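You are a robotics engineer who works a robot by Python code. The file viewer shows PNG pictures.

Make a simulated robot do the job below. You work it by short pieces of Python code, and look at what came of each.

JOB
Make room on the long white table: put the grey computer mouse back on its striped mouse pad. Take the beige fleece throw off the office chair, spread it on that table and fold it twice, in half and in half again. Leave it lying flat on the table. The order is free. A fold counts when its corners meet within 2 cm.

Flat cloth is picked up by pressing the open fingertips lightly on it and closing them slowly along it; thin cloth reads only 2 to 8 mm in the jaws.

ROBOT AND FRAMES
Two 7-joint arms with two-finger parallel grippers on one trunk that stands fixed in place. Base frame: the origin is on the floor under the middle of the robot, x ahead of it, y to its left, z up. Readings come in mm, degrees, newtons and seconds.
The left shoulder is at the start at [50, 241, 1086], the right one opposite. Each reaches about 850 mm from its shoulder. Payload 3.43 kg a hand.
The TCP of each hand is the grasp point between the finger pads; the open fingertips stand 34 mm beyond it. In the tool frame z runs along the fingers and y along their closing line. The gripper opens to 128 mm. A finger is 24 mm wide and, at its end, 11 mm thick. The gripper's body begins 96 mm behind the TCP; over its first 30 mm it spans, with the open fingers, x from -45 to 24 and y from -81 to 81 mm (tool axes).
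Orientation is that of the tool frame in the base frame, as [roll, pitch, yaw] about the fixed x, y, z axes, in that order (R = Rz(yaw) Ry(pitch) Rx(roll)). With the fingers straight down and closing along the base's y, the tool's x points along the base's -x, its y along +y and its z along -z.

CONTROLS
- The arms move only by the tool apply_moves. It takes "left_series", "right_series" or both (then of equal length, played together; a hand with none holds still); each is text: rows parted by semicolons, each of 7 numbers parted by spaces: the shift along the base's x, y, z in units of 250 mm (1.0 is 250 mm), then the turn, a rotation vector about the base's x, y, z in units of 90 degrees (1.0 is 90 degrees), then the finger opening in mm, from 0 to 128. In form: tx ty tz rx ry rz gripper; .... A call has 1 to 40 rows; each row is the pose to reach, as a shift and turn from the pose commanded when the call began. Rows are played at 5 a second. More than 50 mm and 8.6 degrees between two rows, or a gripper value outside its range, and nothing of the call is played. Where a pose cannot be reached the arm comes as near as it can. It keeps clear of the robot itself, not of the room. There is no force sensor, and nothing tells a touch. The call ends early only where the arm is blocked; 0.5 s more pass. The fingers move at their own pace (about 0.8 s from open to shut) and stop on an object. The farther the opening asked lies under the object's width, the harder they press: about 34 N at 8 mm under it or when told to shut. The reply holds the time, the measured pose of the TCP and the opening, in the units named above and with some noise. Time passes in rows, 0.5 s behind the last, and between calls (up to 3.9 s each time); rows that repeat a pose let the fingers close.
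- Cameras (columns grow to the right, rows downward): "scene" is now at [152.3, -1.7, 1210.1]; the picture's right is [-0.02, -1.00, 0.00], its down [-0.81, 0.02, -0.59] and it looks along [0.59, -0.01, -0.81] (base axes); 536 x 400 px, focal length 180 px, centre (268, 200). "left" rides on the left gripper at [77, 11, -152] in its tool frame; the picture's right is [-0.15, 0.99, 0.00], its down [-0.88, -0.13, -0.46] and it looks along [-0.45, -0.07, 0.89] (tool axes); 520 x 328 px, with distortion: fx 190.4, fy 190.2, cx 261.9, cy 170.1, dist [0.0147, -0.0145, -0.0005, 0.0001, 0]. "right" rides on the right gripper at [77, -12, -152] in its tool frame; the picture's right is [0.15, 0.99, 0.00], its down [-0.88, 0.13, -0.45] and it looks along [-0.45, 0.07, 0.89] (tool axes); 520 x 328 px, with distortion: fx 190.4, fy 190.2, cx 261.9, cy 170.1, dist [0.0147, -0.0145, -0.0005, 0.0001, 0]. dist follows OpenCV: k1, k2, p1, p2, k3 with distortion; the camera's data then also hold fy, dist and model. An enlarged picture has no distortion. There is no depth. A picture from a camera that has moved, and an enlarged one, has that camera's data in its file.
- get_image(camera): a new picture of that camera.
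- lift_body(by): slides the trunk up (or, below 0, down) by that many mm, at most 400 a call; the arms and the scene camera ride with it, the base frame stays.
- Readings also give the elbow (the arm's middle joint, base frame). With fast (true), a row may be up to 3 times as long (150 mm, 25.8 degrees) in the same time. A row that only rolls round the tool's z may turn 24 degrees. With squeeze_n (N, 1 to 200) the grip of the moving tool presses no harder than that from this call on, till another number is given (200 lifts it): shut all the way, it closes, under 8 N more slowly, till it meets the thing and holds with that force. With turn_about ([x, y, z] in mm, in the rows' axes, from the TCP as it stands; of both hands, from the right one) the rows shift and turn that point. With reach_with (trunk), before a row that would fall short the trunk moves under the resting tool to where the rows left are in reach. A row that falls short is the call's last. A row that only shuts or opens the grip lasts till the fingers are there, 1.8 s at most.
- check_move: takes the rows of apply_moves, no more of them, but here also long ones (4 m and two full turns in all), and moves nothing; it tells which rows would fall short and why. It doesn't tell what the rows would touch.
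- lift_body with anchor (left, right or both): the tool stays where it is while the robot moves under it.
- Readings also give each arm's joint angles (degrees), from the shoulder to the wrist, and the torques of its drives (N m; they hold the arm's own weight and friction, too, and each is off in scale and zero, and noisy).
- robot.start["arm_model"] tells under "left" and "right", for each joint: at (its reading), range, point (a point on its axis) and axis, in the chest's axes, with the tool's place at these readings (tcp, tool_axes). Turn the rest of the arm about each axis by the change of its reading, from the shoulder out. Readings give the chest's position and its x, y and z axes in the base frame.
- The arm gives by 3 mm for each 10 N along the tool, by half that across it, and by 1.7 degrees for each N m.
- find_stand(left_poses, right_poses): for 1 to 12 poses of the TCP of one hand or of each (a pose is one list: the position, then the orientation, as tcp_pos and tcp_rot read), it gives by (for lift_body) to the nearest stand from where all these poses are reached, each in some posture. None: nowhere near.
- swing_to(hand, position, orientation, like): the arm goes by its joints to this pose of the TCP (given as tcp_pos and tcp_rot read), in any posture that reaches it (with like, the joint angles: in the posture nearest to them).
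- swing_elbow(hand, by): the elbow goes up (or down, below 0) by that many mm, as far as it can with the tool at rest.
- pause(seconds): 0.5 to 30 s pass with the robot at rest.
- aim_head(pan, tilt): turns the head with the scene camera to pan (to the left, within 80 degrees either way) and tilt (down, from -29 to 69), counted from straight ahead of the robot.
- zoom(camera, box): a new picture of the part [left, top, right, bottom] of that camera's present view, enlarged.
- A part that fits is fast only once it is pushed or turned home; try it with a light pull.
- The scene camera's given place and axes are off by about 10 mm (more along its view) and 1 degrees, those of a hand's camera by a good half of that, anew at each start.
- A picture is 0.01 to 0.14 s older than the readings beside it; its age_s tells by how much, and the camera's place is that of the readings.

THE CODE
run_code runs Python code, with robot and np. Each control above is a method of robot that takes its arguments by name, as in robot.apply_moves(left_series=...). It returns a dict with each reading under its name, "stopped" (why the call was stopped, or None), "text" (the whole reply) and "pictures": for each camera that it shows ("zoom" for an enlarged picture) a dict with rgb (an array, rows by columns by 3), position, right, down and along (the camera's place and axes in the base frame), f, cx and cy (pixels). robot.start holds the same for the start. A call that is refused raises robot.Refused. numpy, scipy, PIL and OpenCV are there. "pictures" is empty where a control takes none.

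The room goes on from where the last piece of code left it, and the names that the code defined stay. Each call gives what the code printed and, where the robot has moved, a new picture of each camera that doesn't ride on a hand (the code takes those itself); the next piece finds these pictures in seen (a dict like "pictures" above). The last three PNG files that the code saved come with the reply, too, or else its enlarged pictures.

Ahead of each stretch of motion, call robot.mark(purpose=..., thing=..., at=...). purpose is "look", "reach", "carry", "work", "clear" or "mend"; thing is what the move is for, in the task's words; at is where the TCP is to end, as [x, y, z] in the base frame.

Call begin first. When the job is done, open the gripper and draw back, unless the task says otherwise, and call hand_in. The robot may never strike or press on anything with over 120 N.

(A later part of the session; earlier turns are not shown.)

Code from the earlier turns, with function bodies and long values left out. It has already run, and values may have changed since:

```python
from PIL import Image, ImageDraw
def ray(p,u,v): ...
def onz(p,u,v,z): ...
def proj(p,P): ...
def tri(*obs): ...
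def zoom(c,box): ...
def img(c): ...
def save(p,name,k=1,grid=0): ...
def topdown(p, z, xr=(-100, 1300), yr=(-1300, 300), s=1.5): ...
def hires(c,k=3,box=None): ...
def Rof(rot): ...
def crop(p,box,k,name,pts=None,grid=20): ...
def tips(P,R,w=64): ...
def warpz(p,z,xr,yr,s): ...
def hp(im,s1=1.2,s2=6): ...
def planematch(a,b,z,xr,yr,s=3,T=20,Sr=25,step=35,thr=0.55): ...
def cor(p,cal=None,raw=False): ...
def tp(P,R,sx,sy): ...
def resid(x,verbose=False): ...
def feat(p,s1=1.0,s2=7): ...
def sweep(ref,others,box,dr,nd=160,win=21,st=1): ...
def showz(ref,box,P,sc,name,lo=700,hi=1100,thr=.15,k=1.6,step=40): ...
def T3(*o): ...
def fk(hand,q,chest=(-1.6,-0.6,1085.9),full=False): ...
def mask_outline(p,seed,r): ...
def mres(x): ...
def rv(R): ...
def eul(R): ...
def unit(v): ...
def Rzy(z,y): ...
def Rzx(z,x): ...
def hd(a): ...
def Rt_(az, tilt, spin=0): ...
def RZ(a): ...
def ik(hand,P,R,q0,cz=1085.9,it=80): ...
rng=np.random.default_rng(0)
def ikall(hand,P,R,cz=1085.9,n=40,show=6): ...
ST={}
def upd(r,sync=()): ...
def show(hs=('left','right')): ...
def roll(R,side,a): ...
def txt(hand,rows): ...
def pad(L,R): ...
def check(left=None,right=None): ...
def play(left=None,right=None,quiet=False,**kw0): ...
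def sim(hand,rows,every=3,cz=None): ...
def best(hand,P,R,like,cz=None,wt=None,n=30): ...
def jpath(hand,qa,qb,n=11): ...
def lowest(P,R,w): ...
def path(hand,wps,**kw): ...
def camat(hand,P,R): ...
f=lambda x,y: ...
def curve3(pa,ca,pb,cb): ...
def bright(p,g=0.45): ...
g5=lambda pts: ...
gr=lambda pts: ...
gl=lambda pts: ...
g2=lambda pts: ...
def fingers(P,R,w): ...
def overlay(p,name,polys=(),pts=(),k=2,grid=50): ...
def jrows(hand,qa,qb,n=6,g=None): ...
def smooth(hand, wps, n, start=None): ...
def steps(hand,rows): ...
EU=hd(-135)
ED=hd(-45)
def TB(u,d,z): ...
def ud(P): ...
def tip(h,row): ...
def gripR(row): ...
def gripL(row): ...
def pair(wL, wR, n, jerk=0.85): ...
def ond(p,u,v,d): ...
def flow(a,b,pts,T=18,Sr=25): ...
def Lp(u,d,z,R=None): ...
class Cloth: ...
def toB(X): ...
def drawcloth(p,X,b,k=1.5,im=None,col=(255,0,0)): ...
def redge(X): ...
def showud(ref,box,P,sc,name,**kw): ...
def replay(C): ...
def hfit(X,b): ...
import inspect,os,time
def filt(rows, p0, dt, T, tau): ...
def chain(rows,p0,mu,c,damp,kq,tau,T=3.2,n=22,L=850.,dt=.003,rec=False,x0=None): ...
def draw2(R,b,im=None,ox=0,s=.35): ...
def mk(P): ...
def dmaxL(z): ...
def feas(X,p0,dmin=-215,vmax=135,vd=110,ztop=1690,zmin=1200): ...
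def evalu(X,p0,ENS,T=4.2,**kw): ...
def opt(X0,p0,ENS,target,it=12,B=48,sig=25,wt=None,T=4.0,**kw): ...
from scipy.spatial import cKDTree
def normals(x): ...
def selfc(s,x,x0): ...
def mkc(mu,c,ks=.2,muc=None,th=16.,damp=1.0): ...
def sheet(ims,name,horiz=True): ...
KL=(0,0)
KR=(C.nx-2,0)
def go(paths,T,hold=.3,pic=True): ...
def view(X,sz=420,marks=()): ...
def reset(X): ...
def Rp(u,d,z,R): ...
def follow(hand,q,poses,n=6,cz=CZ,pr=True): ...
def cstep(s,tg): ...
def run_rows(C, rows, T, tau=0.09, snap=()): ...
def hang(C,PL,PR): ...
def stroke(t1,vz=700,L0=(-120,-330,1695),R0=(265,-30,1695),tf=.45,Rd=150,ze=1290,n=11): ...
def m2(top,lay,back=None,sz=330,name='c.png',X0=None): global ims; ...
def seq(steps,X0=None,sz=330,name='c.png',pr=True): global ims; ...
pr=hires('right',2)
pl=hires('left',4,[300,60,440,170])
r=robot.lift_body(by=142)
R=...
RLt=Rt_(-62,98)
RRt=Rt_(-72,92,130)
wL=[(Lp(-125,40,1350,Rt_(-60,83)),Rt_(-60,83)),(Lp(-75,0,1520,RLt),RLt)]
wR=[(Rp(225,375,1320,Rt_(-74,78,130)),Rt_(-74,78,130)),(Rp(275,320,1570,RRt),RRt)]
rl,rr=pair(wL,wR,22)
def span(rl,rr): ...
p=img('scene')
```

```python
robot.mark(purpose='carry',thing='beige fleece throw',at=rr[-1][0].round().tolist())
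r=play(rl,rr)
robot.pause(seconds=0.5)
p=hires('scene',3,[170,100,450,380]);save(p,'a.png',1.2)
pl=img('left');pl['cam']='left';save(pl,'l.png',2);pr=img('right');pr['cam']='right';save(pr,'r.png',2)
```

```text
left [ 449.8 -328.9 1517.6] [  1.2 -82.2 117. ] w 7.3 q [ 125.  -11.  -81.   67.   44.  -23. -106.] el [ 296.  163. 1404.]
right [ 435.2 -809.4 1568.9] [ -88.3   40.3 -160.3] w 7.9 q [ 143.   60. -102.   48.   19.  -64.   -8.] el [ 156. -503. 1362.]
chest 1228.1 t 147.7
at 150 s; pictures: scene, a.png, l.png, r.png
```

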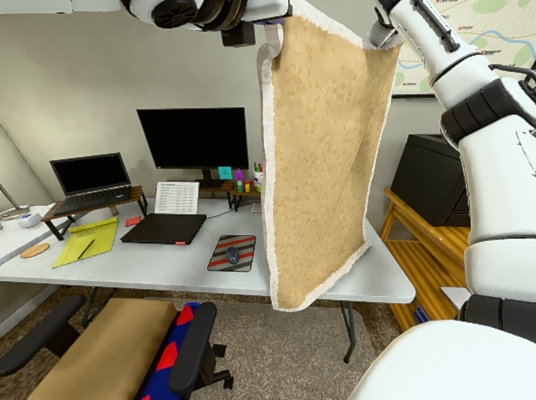

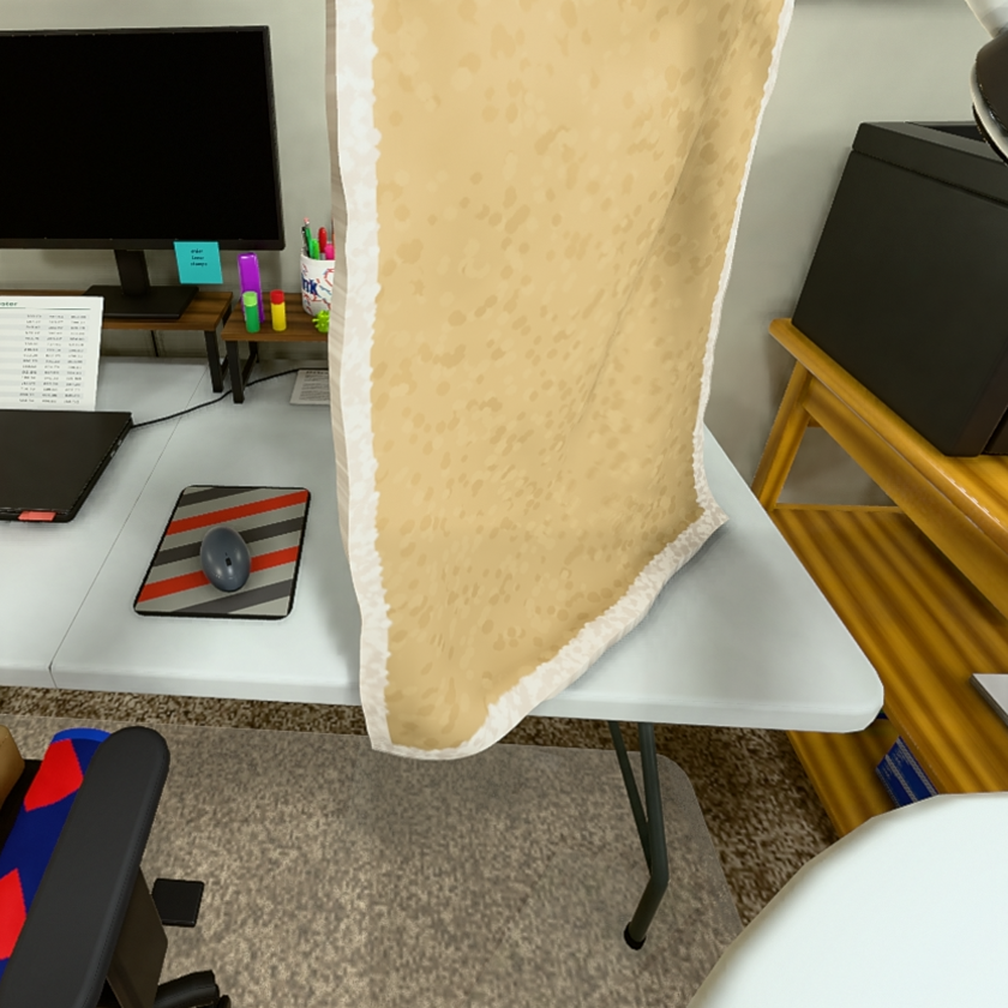

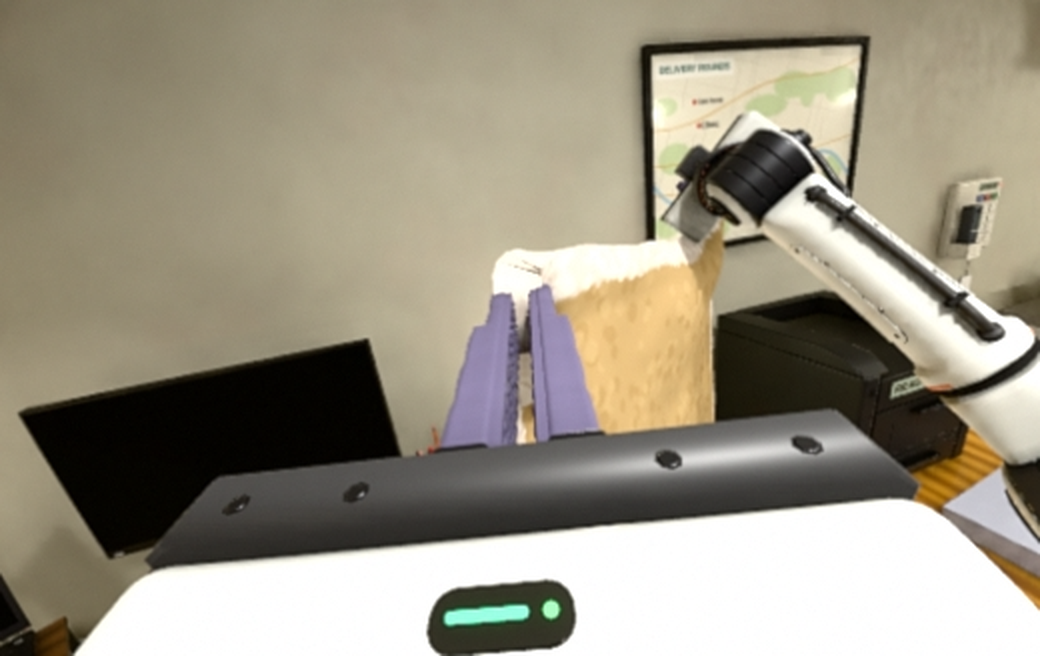

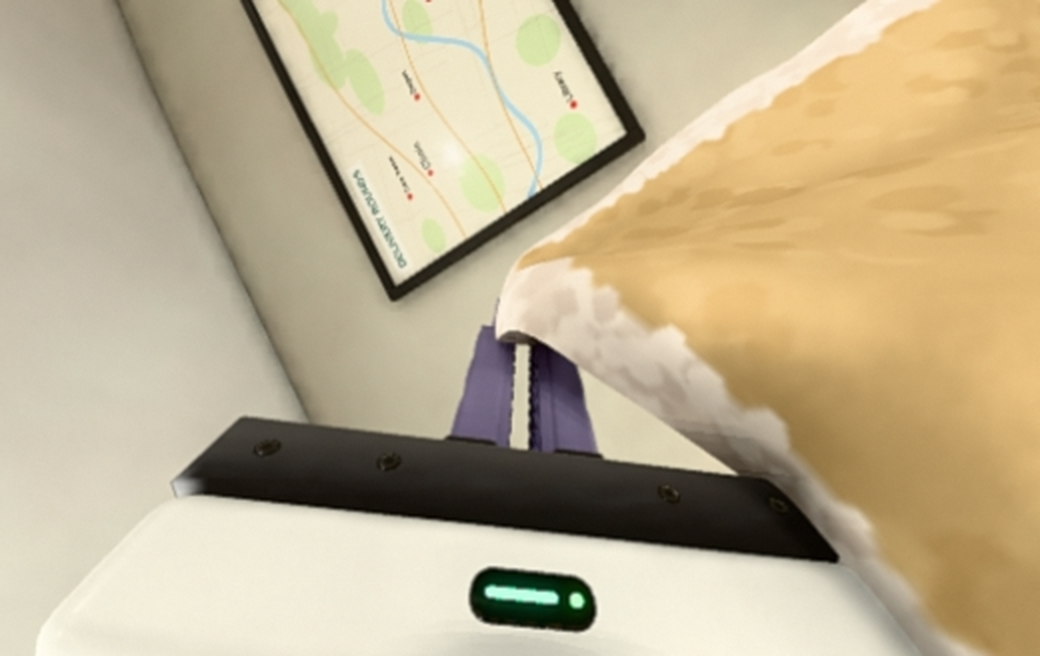

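```python
pT=p;q=cor(pT)
for nm,(a,b) in dict(A=(727,519),D=(372,748),D2=(440,758),e1=(500,740),e2=(560,688),e3=(640,615),e4=(690,560)).items():
    print(nm,[ud(onz(q,a/1.2,b/1.2,z)).round().tolist() for z in(650,700,760)])
def rep2(C):
    XS=replay(C)
    C.run({KL:[(-160,50,1172)],KR:[(190,387,1055)]},2,.5)
    XS['g']=C.run({KL:[(-125,40,1350),(-75,0,1520)],KR:[(225,375,1320),(275,320,1570)]},4,1.5);return XS
C=mkc([.2,.2,.2,.4,.4,.4],[18.,26,34,18,26,34]);C.sc=False;C.damp=2.;t0=time.time();XS6=rep2(C);X=XS6['g'];print(time.time()-t0)
ims=[]
for k in(0,3):
    im=None
    for b,col in enumerate([(255,0,0),(0,200,0),(0,0,255)]): im=drawcloth(pT,X,b+k,1.2,im,col)
    ims.append(im.crop((280,380,900,850)))
o=Image.new('RGB',(1240,470));o.paste(ims[0],(0,0));o.paste(ims[1],(620,0));o.save('c.png')
for b in range(6): print(X[:,b,0,-1].round(),X[:,b,-1,-1].round())
```

```text
A [[467.0, 378.0, 650.0], [431.0, 323.0, 700.0], [389.0, 258.0, 760.0]]
D [[-85.0, -14.0, 650.0], [-84.0, -42.0, 700.0], [-82.0, -76.0, 760.0]]
D2 [[-9.0, -21.0, 650.0], [-12.0, -49.0, 700.0], [-17.0, -82.0, 760.0]]
e1 [[60.0, 3.0, 650.0], [52.0, -26.0, 700.0], [42.0, -62.0, 760.0]]
e2 [[142.0, 71.0, 650.0], [128.0, 37.0, 700.0], [111.0, -4.0, 760.0]]
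e3 [[272.0, 184.0, 650.0], [249.0, 143.0, 700.0], [222.0, 93.0, 760.0]]
e4 [[376.0, 287.0, 650.0], [347.0, 239.0, 700.0], [311.0, 181.0, 760.0]]
25.86505627632141
[ 29. -72. 652.] [464. 247. 743.]
[ 26. -70. 653.] [466. 244. 741.]
[ 25. -75. 655.] [468. 240. 740.]
[-22. -53. 645.] [461. 182. 745.]
[ -8. -71. 648.] [468. 186. 739.]
[-13. -75. 649.] [470. 177. 741.]
at 150 s; pictures: c.png
```

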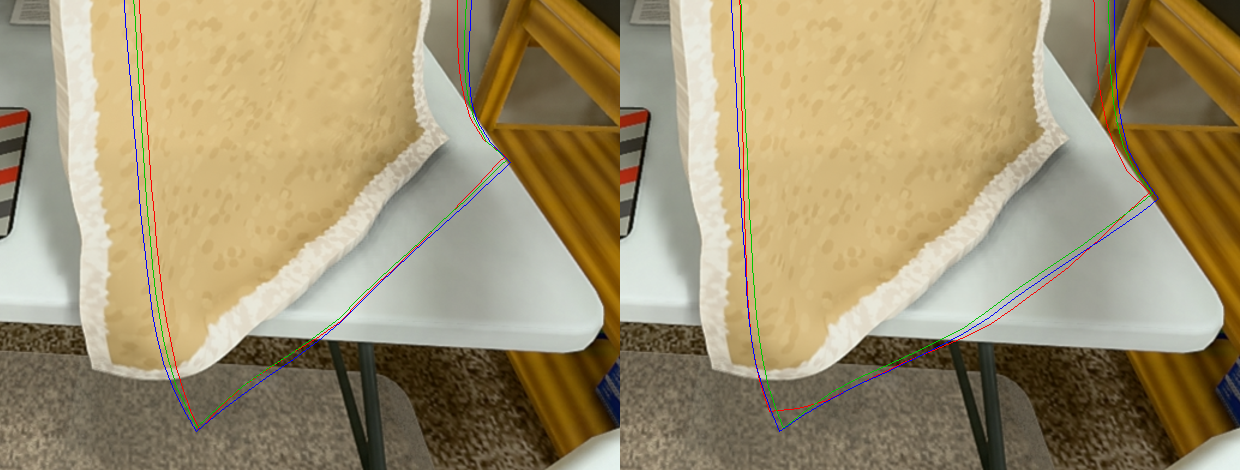

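```python
pF=hires('scene',3,[230,0,430,330]);save(pF,'a.png',1,50)
OUT=np.array([(372,748),(365,690),(358,620),(347,540),(338,440),(336,300),(337,180),(330,60),(440,758),(490,745),(530,715),(560,688),(600,655),(640,615),(690,560),(727,519),(708,485),(703,440),(712,380),(735,270),(760,150),(790,20)])/1.2
def cham(p,X,b,pts):
    uv=proj(cor(p),toB(X[:,b]));o=np.r_[uv[0,:],uv[:,-1],uv[-1,::-1]];o=np.concatenate([np.linspace(a,c,8) for a,c in zip(o,o[1:])])
    return cKDTree(o).query(pts)[0]
def mkc(mu,c,ks=.2,muc=None,th=16.,damp=1.0,W=570,L=860):
    C=Cloth(mu,c,W=W,L=L,r=10.);C.ks=np.broadcast_to(np.array(ks,float),(len(mu),)).copy();C.th=th;C.damp=damp;C.muc=np.array(muc or mu,float);return C
def rep3(C):
    I,J=np.meshgrid(np.arange(C.nx),np.arange(C.ny),indexing='ij');XS={}
    C.x[0]=-170+I*C.hx;C.x[1]=-20+rng.normal(0,.5,I.shape);C.x[2]=1050-J*C.hy
    C.run({KL:[(-165,48,1100)],KR:[(330,100,1150),(215,362,1192)]},2,.8)
    XS['f']=C.run({KL:[(-160,50,1030)],KR:[(190,387,914)]},2,.6)
    XS['g']=C.run({KL:[(-155,50,1172),(-125,40,1350),(-75,0,1520)],KR:[(190,387,1055),(225,375,1320),(275,320,1570)]},4.5,1.2);return XS
G=[(m,k) for m in(.15,.35) for k in(.005,.02,.06)];RES={}
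t0=time.time()
for L_ in(810,840):
    C=mkc([g[0] for g in G],[22.]*6,[g[1] for g in G],damp=2.,L=L_);C.sc=False;RES[L_]=rep3(C);X=RES[L_]['g']
    for b,g in enumerate(G): print(L_,g,round(cham(pT,X,b,OUT).mean(),1),X[:,b,0,-1].round(),X[:,b,-1,-1].round())
print(time.time()-t0)
```

```text
810 (0.15, 0.005) 31.8 [-74.  -7. 702.] [268. 176. 754.]
810 (0.15, 0.02) 31.6 [-47. -87. 700.] [352. 231. 750.]
810 (0.15, 0.06) 30.4 [  1. -87. 697.] [397. 294. 750.]
810 (0.35, 0.005) 29.9 [-97.  -7. 702.] [256. 149. 761.]
810 (0.35, 0.02) 25.2 [-89.  -3. 694.] [311. 177. 751.]
810 (0.35, 0.06) 29.4 [-47. -81. 692.] [375. 240. 750.]
840 (0.15, 0.005) 30.8 [-87.  -6. 672.] [279. 117. 750.]
840 (0.15, 0.02) 29.6 [-86.  -2. 663.] [366. 125. 750.]
840 (0.15, 0.06) 41.7 [-32. -64. 661.] [435. 188. 750.]
840 (0.35, 0.005) 30.3 [-104.   -7.  673.] [267. 104. 750.]
840 (0.35, 0.02) 32.6 [ -84. -104.  671.] [348. 104. 750.]
840 (0.35, 0.06) 37.9 [-77. -63. 659.] [401. 133. 750.]
26.167808294296265
at 150 s; pictures: a.png
```

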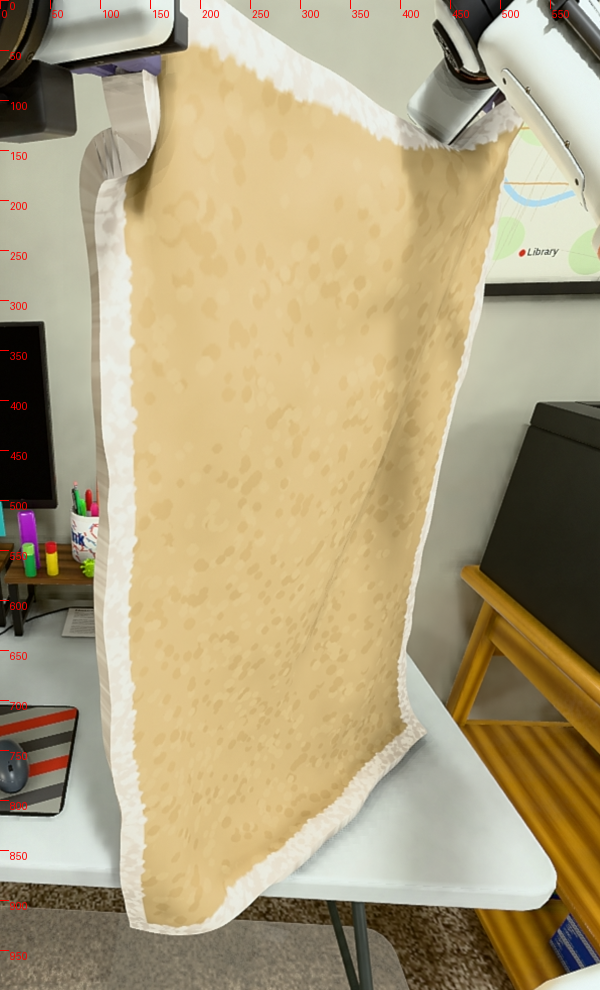

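```python
KL=(1,0)
G=[(m,k) for m in(.15,.35) for k in(.025,.05,.12)];RES={}
t0=time.time()
for L_ in(805,830):
    C=mkc([g[0] for g in G],[22.]*6,[g[1] for g in G],damp=2.,L=L_,W=570);C.sc=False;RES[L_]=rep3(C);X=RES[L_]['g']
    for b,g in enumerate(G): print(L_,g,round(cham(pT,X,b,OUT).mean(),1),X[:,b,0,-1].round(),X[:,b,-1,-1].round())
ims=[]
for L_,k in((805,0),(805,3),(830,3)):
    im=None
    for b,col in enumerate([(255,0,0),(0,200,0),(0,0,255)]): im=drawcloth(pF,RES[L_]['g'],b+k,1,im,col)
    ims.append(im)
o=Image.new('RGB',(1800,990))
for i,im in enumerate(ims):o.paste(im,(600*i,0))
o.save('c.png')
```

```text
805 (0.15, 0.025) 17.7 [-57. -39. 697.] [347. 280. 750.]
805 (0.15, 0.05) 19.4 [-31. -57. 698.] [367. 307. 750.]
805 (0.15, 0.12) 26.1 [ -7. -66. 703.] [381. 335. 751.]
805 (0.35, 0.025) 14.8 [-86. -23. 696.] [324. 235. 750.]
805 (0.35, 0.05) 15.5 [-57. -58. 697.] [360. 265. 750.]
805 (0.35, 0.12) 21.4 [-18. -71. 702.] [385. 312. 751.]
830 (0.15, 0.025) 17.4 [-71.  -3. 671.] [385. 206. 750.]
830 (0.15, 0.05) 21.7 [-37. -44. 673.] [414. 240. 750.]
830 (0.15, 0.12) 22.9 [  5. -77. 681.] [420. 289. 750.]
830 (0.35, 0.025) 19.3 [-104.   -9.  671.] [360. 149. 750.]
830 (0.35, 0.05) 22.2 [-77. -49. 671.] [400. 180. 750.]
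830 (0.35, 0.12) 24.8 [-20. -80. 678.] [431. 241. 750.]
at 150 s; pictures: c.png
```

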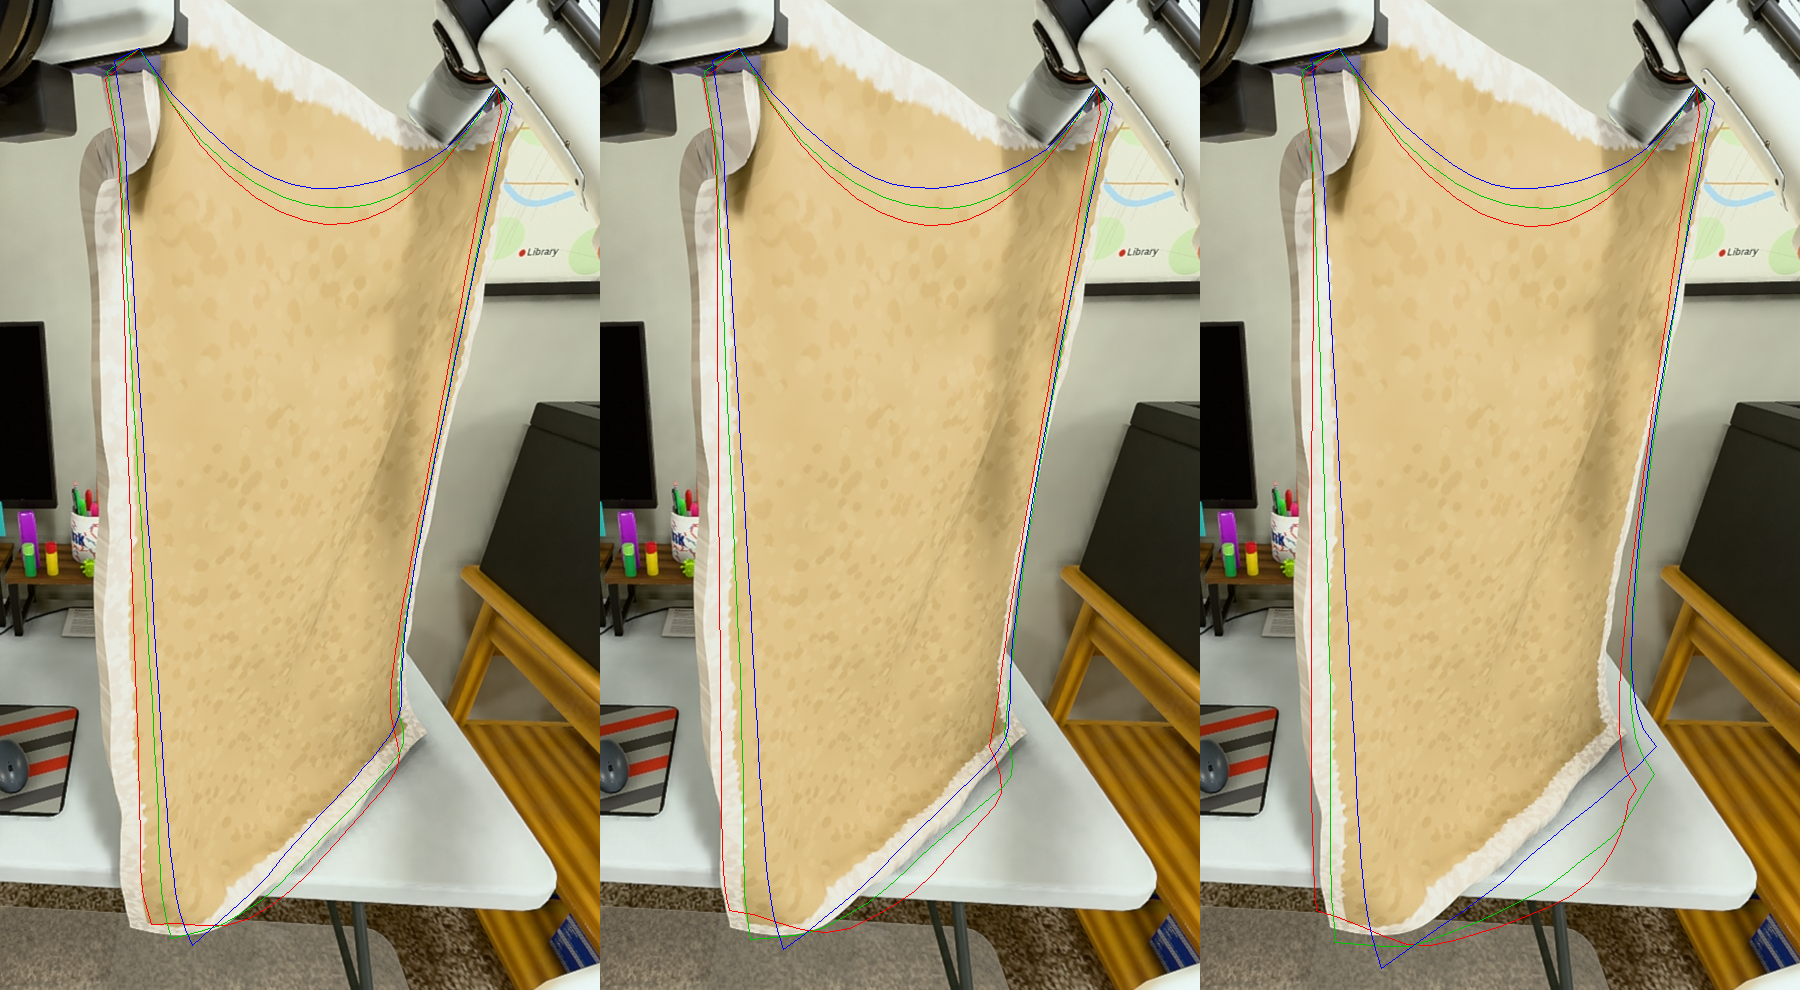

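```python
OUT2=np.r_[OUT*1.2/1.2]
TOP=np.array([(250,30),(300,62),(350,88),(400,122),(440,147),(480,135),(520,125)])
G=[(m,k) for m in(.15,.35) for k in(.08,.4)];RES={};ims=[]
t0=time.time()
for KL,L_,W_ in(((0,1),820,570),((0,2),835,560),((1,1),825,570)):
    C=mkc([g[0] for g in G],[22.]*4,[g[1] for g in G],damp=2.,L=L_,W=W_);C.sc=False;RES[KL]=rep3(C);X=RES[KL]['g'];im=None
    for b,g in enumerate(G):
        print(KL,g,round(cham(pT,X,b,OUT).mean(),1),X[:,b,0,-1].round(),X[:,b,-1,-1].round());im=drawcloth(pF,X,b,1,im,[(255,0,0),(0,200,0),(0,0,255),(255,0,255)][b])
    ims.append(im)
o=Image.new('RGB',(1800,990))
for i,im in enumerate(ims):o.paste(im,(600*i,0))
o.save('c.png')
```

```text
(0, 1) (0.15, 0.08) 25.1 [-17. -89. 715.] [401. 286. 750.]
(0, 1) (0.15, 0.4) 34.7 [-19. -68. 717.] [374. 338. 750.]
(0, 1) (0.35, 0.08) 25.0 [-44. -87. 713.] [407. 242. 750.]
(0, 1) (0.35, 0.4) 28.3 [-24. -69. 716.] [393. 312. 750.]
(0, 2) (0.15, 0.08) 23.6 [-48. -88. 731.] [388. 251. 750.]
(0, 2) (0.15, 0.4) 30.9 [-63. -78. 731.] [358. 288. 750.]
(0, 2) (0.35, 0.08) 20.0 [-73. -84. 730.] [395. 203. 750.]
(0, 2) (0.35, 0.4) 24.1 [-66. -80. 731.] [376. 261. 750.]
(1, 1) (0.15, 0.08) 17.2 [-49. -68. 709.] [392. 272. 750.]
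(1, 1) (0.15, 0.4) 25.9 [-41. -67. 714.] [374. 316. 750.]
(1, 1) (0.35, 0.08) 13.6 [-69. -69. 708.] [400. 229. 750.]
(1, 1) (0.35, 0.4) 19.5 [-44. -70. 714.] [391. 290. 750.]
at 150 s; pictures: c.png
```

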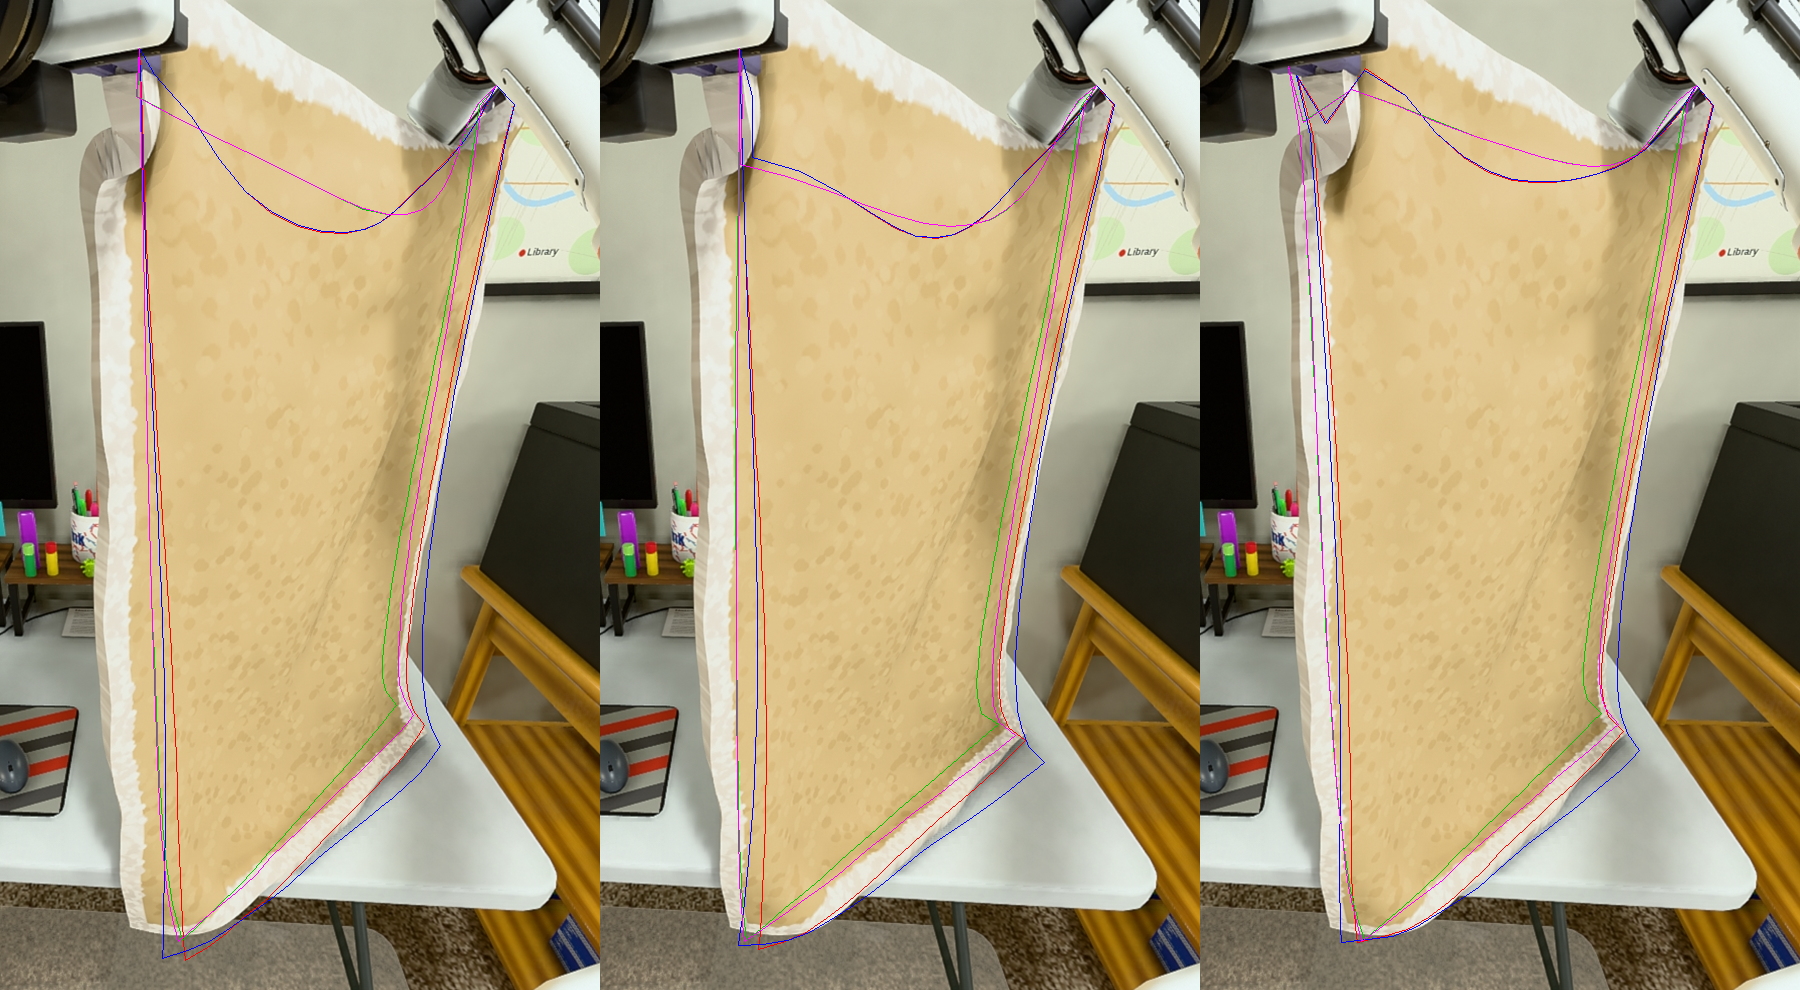

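```python
KL=(1,1)
C=mkc([.16,.25,.4],[22.]*3,.1,damp=2.,L=825,W=570,th=18.);C.sc=False;XG=rep3(C)['g'].copy();C.sc=True;t0=time.time()
O=seq([({KL:[(-60,15,1420)],KR:[(235,365,1560)]},1.5,.3),
({KL:[(-60,15,1230)],KR:[(210,385,1340)]},1.5,.1),
({KL:[(-60,15,1030)],KR:[(160,410,1080)]},1.5,.1),
({KL:[(-80,20,900),(-140,-20,780)],KR:[(60,425,920),(-110,410,800)]},2,1)],XG);XP=O[-1].copy();print(time.time()-t0)
```

```text
[([44, -9, 653], [414, 345, 750]), ([7, -9, 646], [410, 306, 750]), ([-36, -11, 636], [402, 259, 750])]
[([52, -9, 648], [421, 341, 750]), ([9, -9, 645], [418, 300, 750]), ([-34, -9, 635], [409, 251, 750])]
[([53, -9, 647], [421, 340, 750]), ([9, -9, 645], [418, 300, 750]), ([-34, -9, 634], [409, 251, 750])]
[([53, -10, 647], [421, 341, 750]), ([9, -9, 645], [418, 300, 750]), ([-34, -9, 634], [410, 251, 750])]
17.196686506271362
at 150 s; pictures: c.png
```

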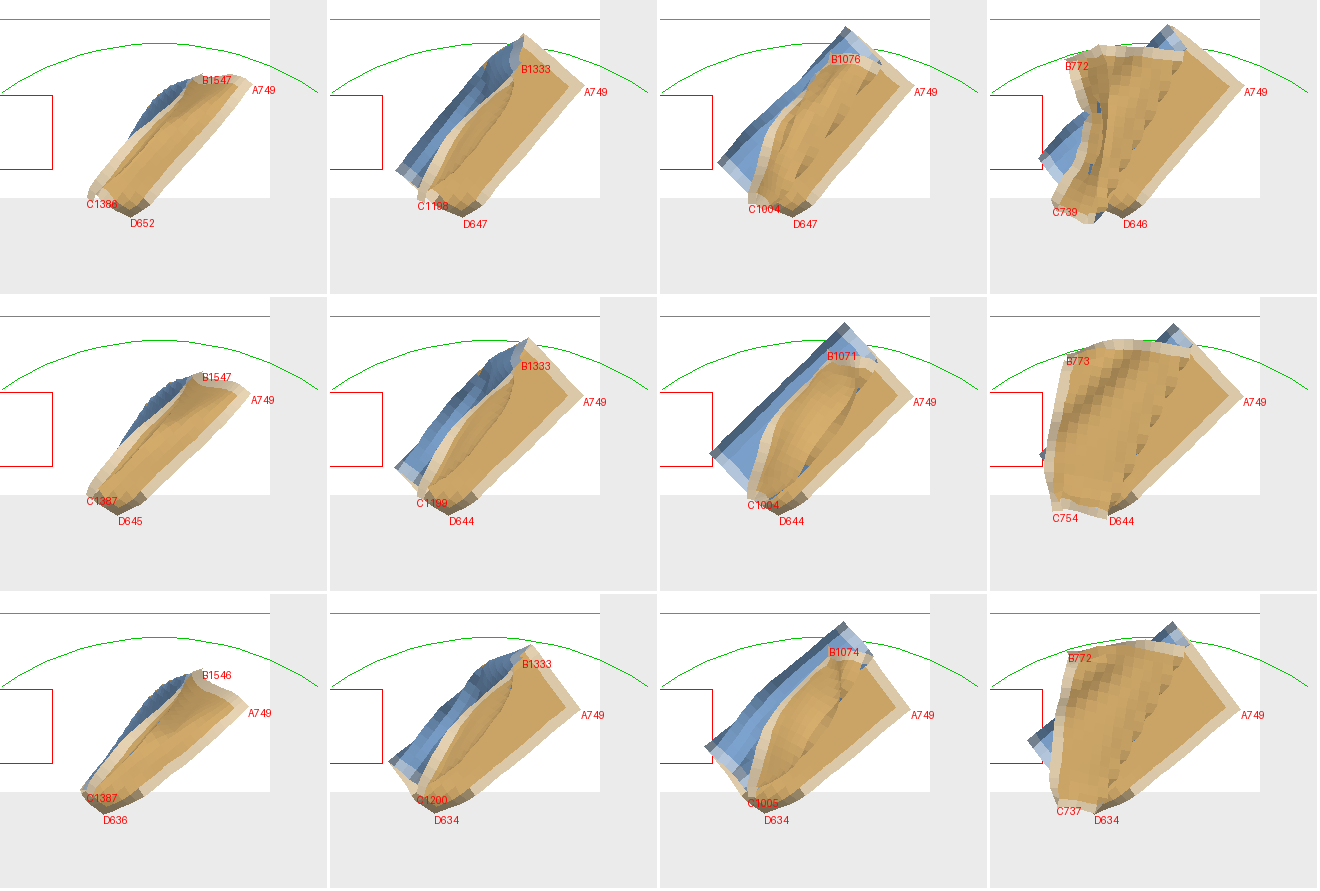

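```python
def LW(u,d,z,az,tl,sp=0): R=Rt_(az,tl,sp);return (Lp(u,d,z,R),R)
def RW_(u,d,z,az,tl,sp=130): R=Rt_(az,tl,sp);return (Rp(u,d,z,R),R)
wL=[LW(-68,8,1420,-62,92),LW(-65,12,1230,-62,80)]
wR=[RW_(235,362,1555,-68,95),RW_(210,385,1340,-62,82)]
rl,rr=pair(wL,wR,16);print(steps('left',rl),steps('right',rr),span(rl,rr));c=check(rl,rr);sim('right',rr,5)
if 'every row' in c['text']:
    robot.mark(purpose='carry',thing='beige fleece throw',at=rr[-1][0].round().tolist())
    r=play(rl,rr)
    p=hires('scene',3,[170,100,450,380]);save(p,'a.png',1.2)
```

```text
(np.float64(32.1), np.float64(2.0)) (np.float64(35.3), np.float64(2.4)) [476, 476, 476, 477, 480, 483, 487, 488, 488, 485, 482, 480, 478, 477, 476, 476]
check 16 : every row is in reach
0 [ 438. -809. 1569.] [ 143.   60. -102.   48.   18.  -63.   -7.] 0.0 0.0 [ 156. -501. 1361.]
5 [ 488. -811. 1557.] [ 137.   56. -103.   41.   19.  -54.   -2.] 0.0 0.0 [ 181. -489. 1362.]
10 [ 524. -812. 1416.] [ 127.   68. -103.   57.   23.  -58.    6.] 0.0 0.0 [ 159. -521. 1306.]
15 [ 524. -811. 1343.] [ 123.   74. -105.   65.   24.  -58.   12.] 0.0 0.0 [ 139. -534. 1280.]
left [ 451.1 -345.5 1236.7] [179.  -80.4 -60.7] w 7.3 q [102. -11. -92.  83.  25. -33. -99.] el [ 343.  160. 1287.]
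right [ 524.3 -811.9 1344.4] [ -99.7   39.8 -158. ] w 7.8 q [ 122.   75. -105.   65.   23.  -57.   12.] el [ 137. -537. 1277.]
chest 1227.8 t 153.2
at 154 s; pictures: scene, a.png
```

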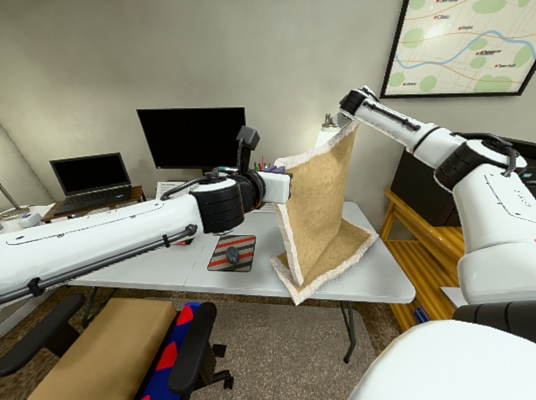

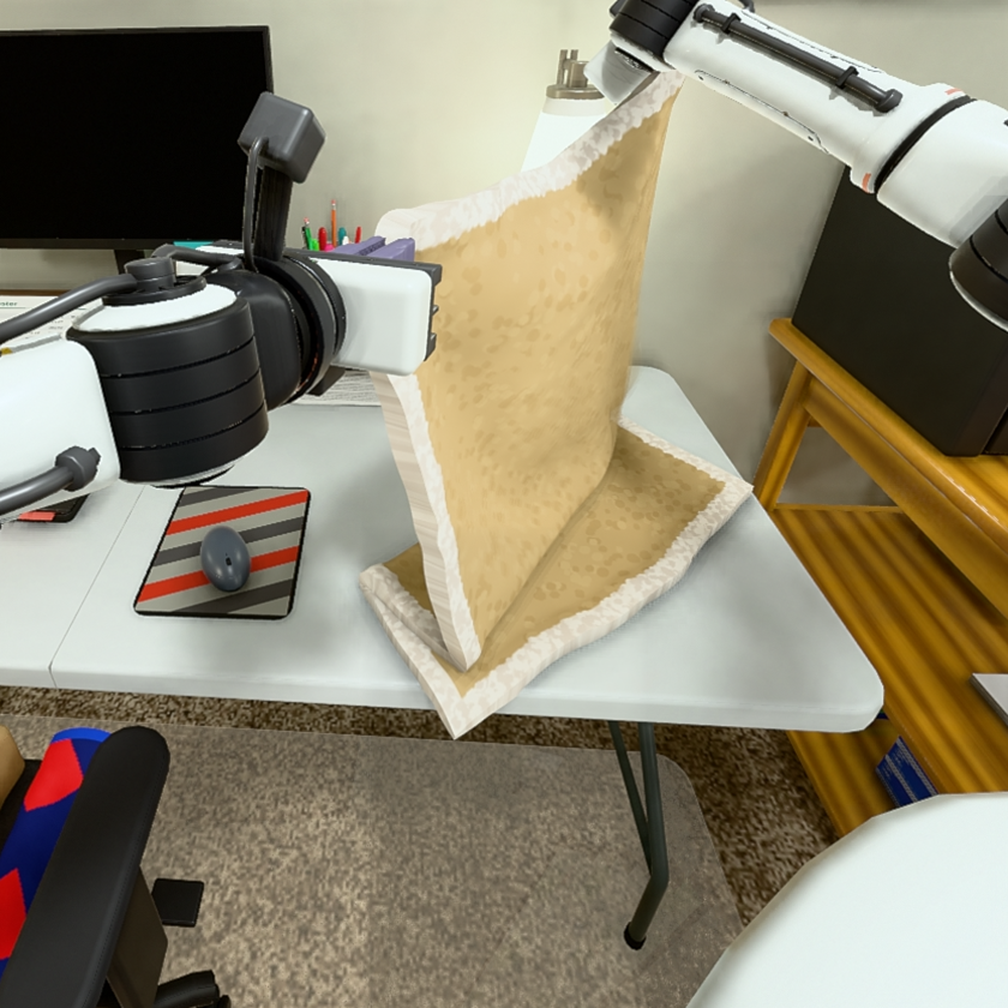

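```python
p2=hires('scene',6,[260,200,390,315]);save(p2,'a.png',1.3,50)
q=cor(p)
for nm,(a,b) in dict(A=(752,487),D=(456,740),f1=(362,575),f2=(468,668),e2=(530,690),e3=(660,595),fr=(620,422)).items():
    print(nm,[ud(onz(q,a/1.2,b/1.2,z)).round().tolist() for z in(700,740,760,790)])
```

```text
A [[501.0, 398.0, 700.0], [468.0, 350.0, 740.0], [452.0, 326.0, 760.0], [428.0, 290.0, 790.0]]
D [[6.0, -29.0, 700.0], [2.0, -52.0, 740.0], [-0.0, -64.0, 760.0], [-3.0, -81.0, 790.0]]
f1 [[-107.0, 190.0, 700.0], [-104.0, 154.0, 740.0], [-103.0, 136.0, 760.0], [-101.0, 109.0, 790.0]]
f2 [[26.0, 56.0, 700.0], [21.0, 28.0, 740.0], [18.0, 14.0, 760.0], [14.0, -7.0, 790.0]]
e2 [[93.0, 32.0, 700.0], [84.0, 6.0, 740.0], [80.0, -8.0, 760.0], [73.0, -28.0, 790.0]]
e3 [[285.0, 176.0, 700.0], [265.0, 141.0, 740.0], [255.0, 123.0, 760.0], [240.0, 97.0, 790.0]]
fr [[346.0, 570.0, 700.0], [322.0, 512.0, 740.0], [310.0, 484.0, 760.0], [293.0, 440.0, 790.0]]
at 157 s; pictures: a.png
```

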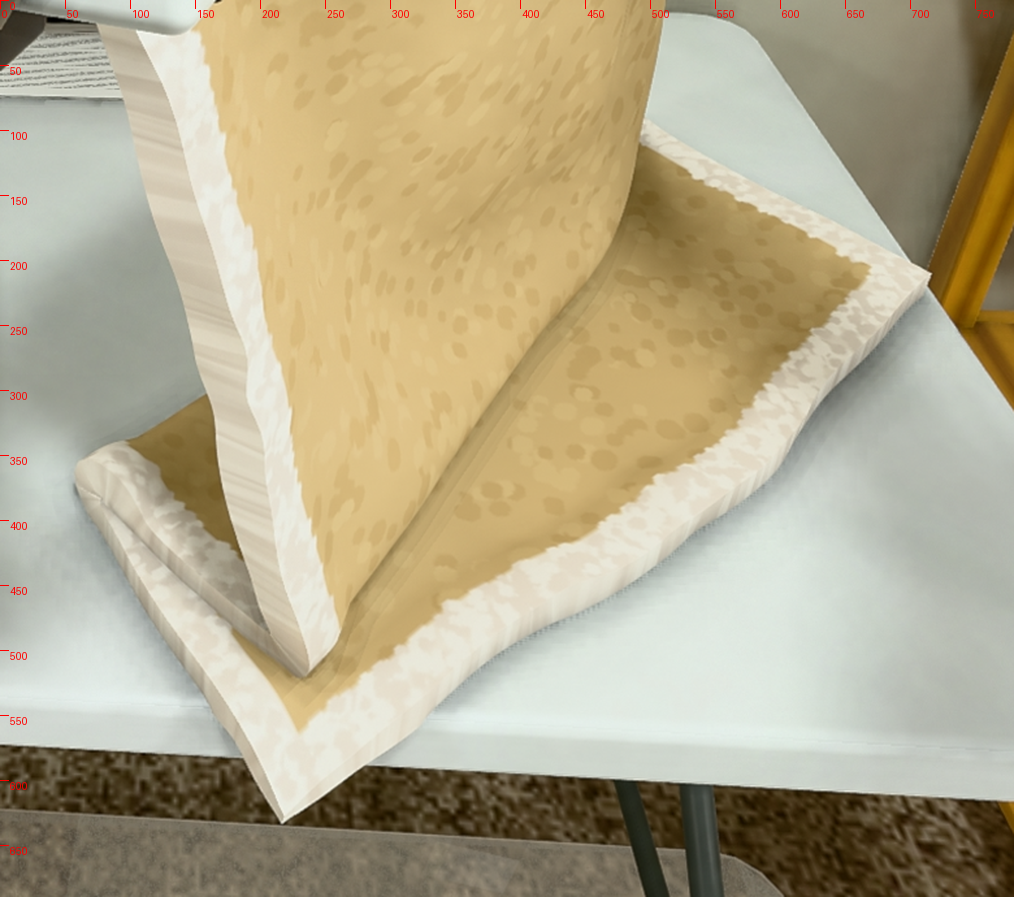

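```python
p3=hires('scene',6,[255,135,325,225]);save(p3,'a.png',2,50)
p4=hires('scene',6,[320,85,390,150]);save(p4,'b.png',2,50)
pl=hires('left',4,[200,90,350,230]);save(pl,'l.png',1.7,50)
```

```text
at 157 s; pictures: a.png, b.png, l.png
```

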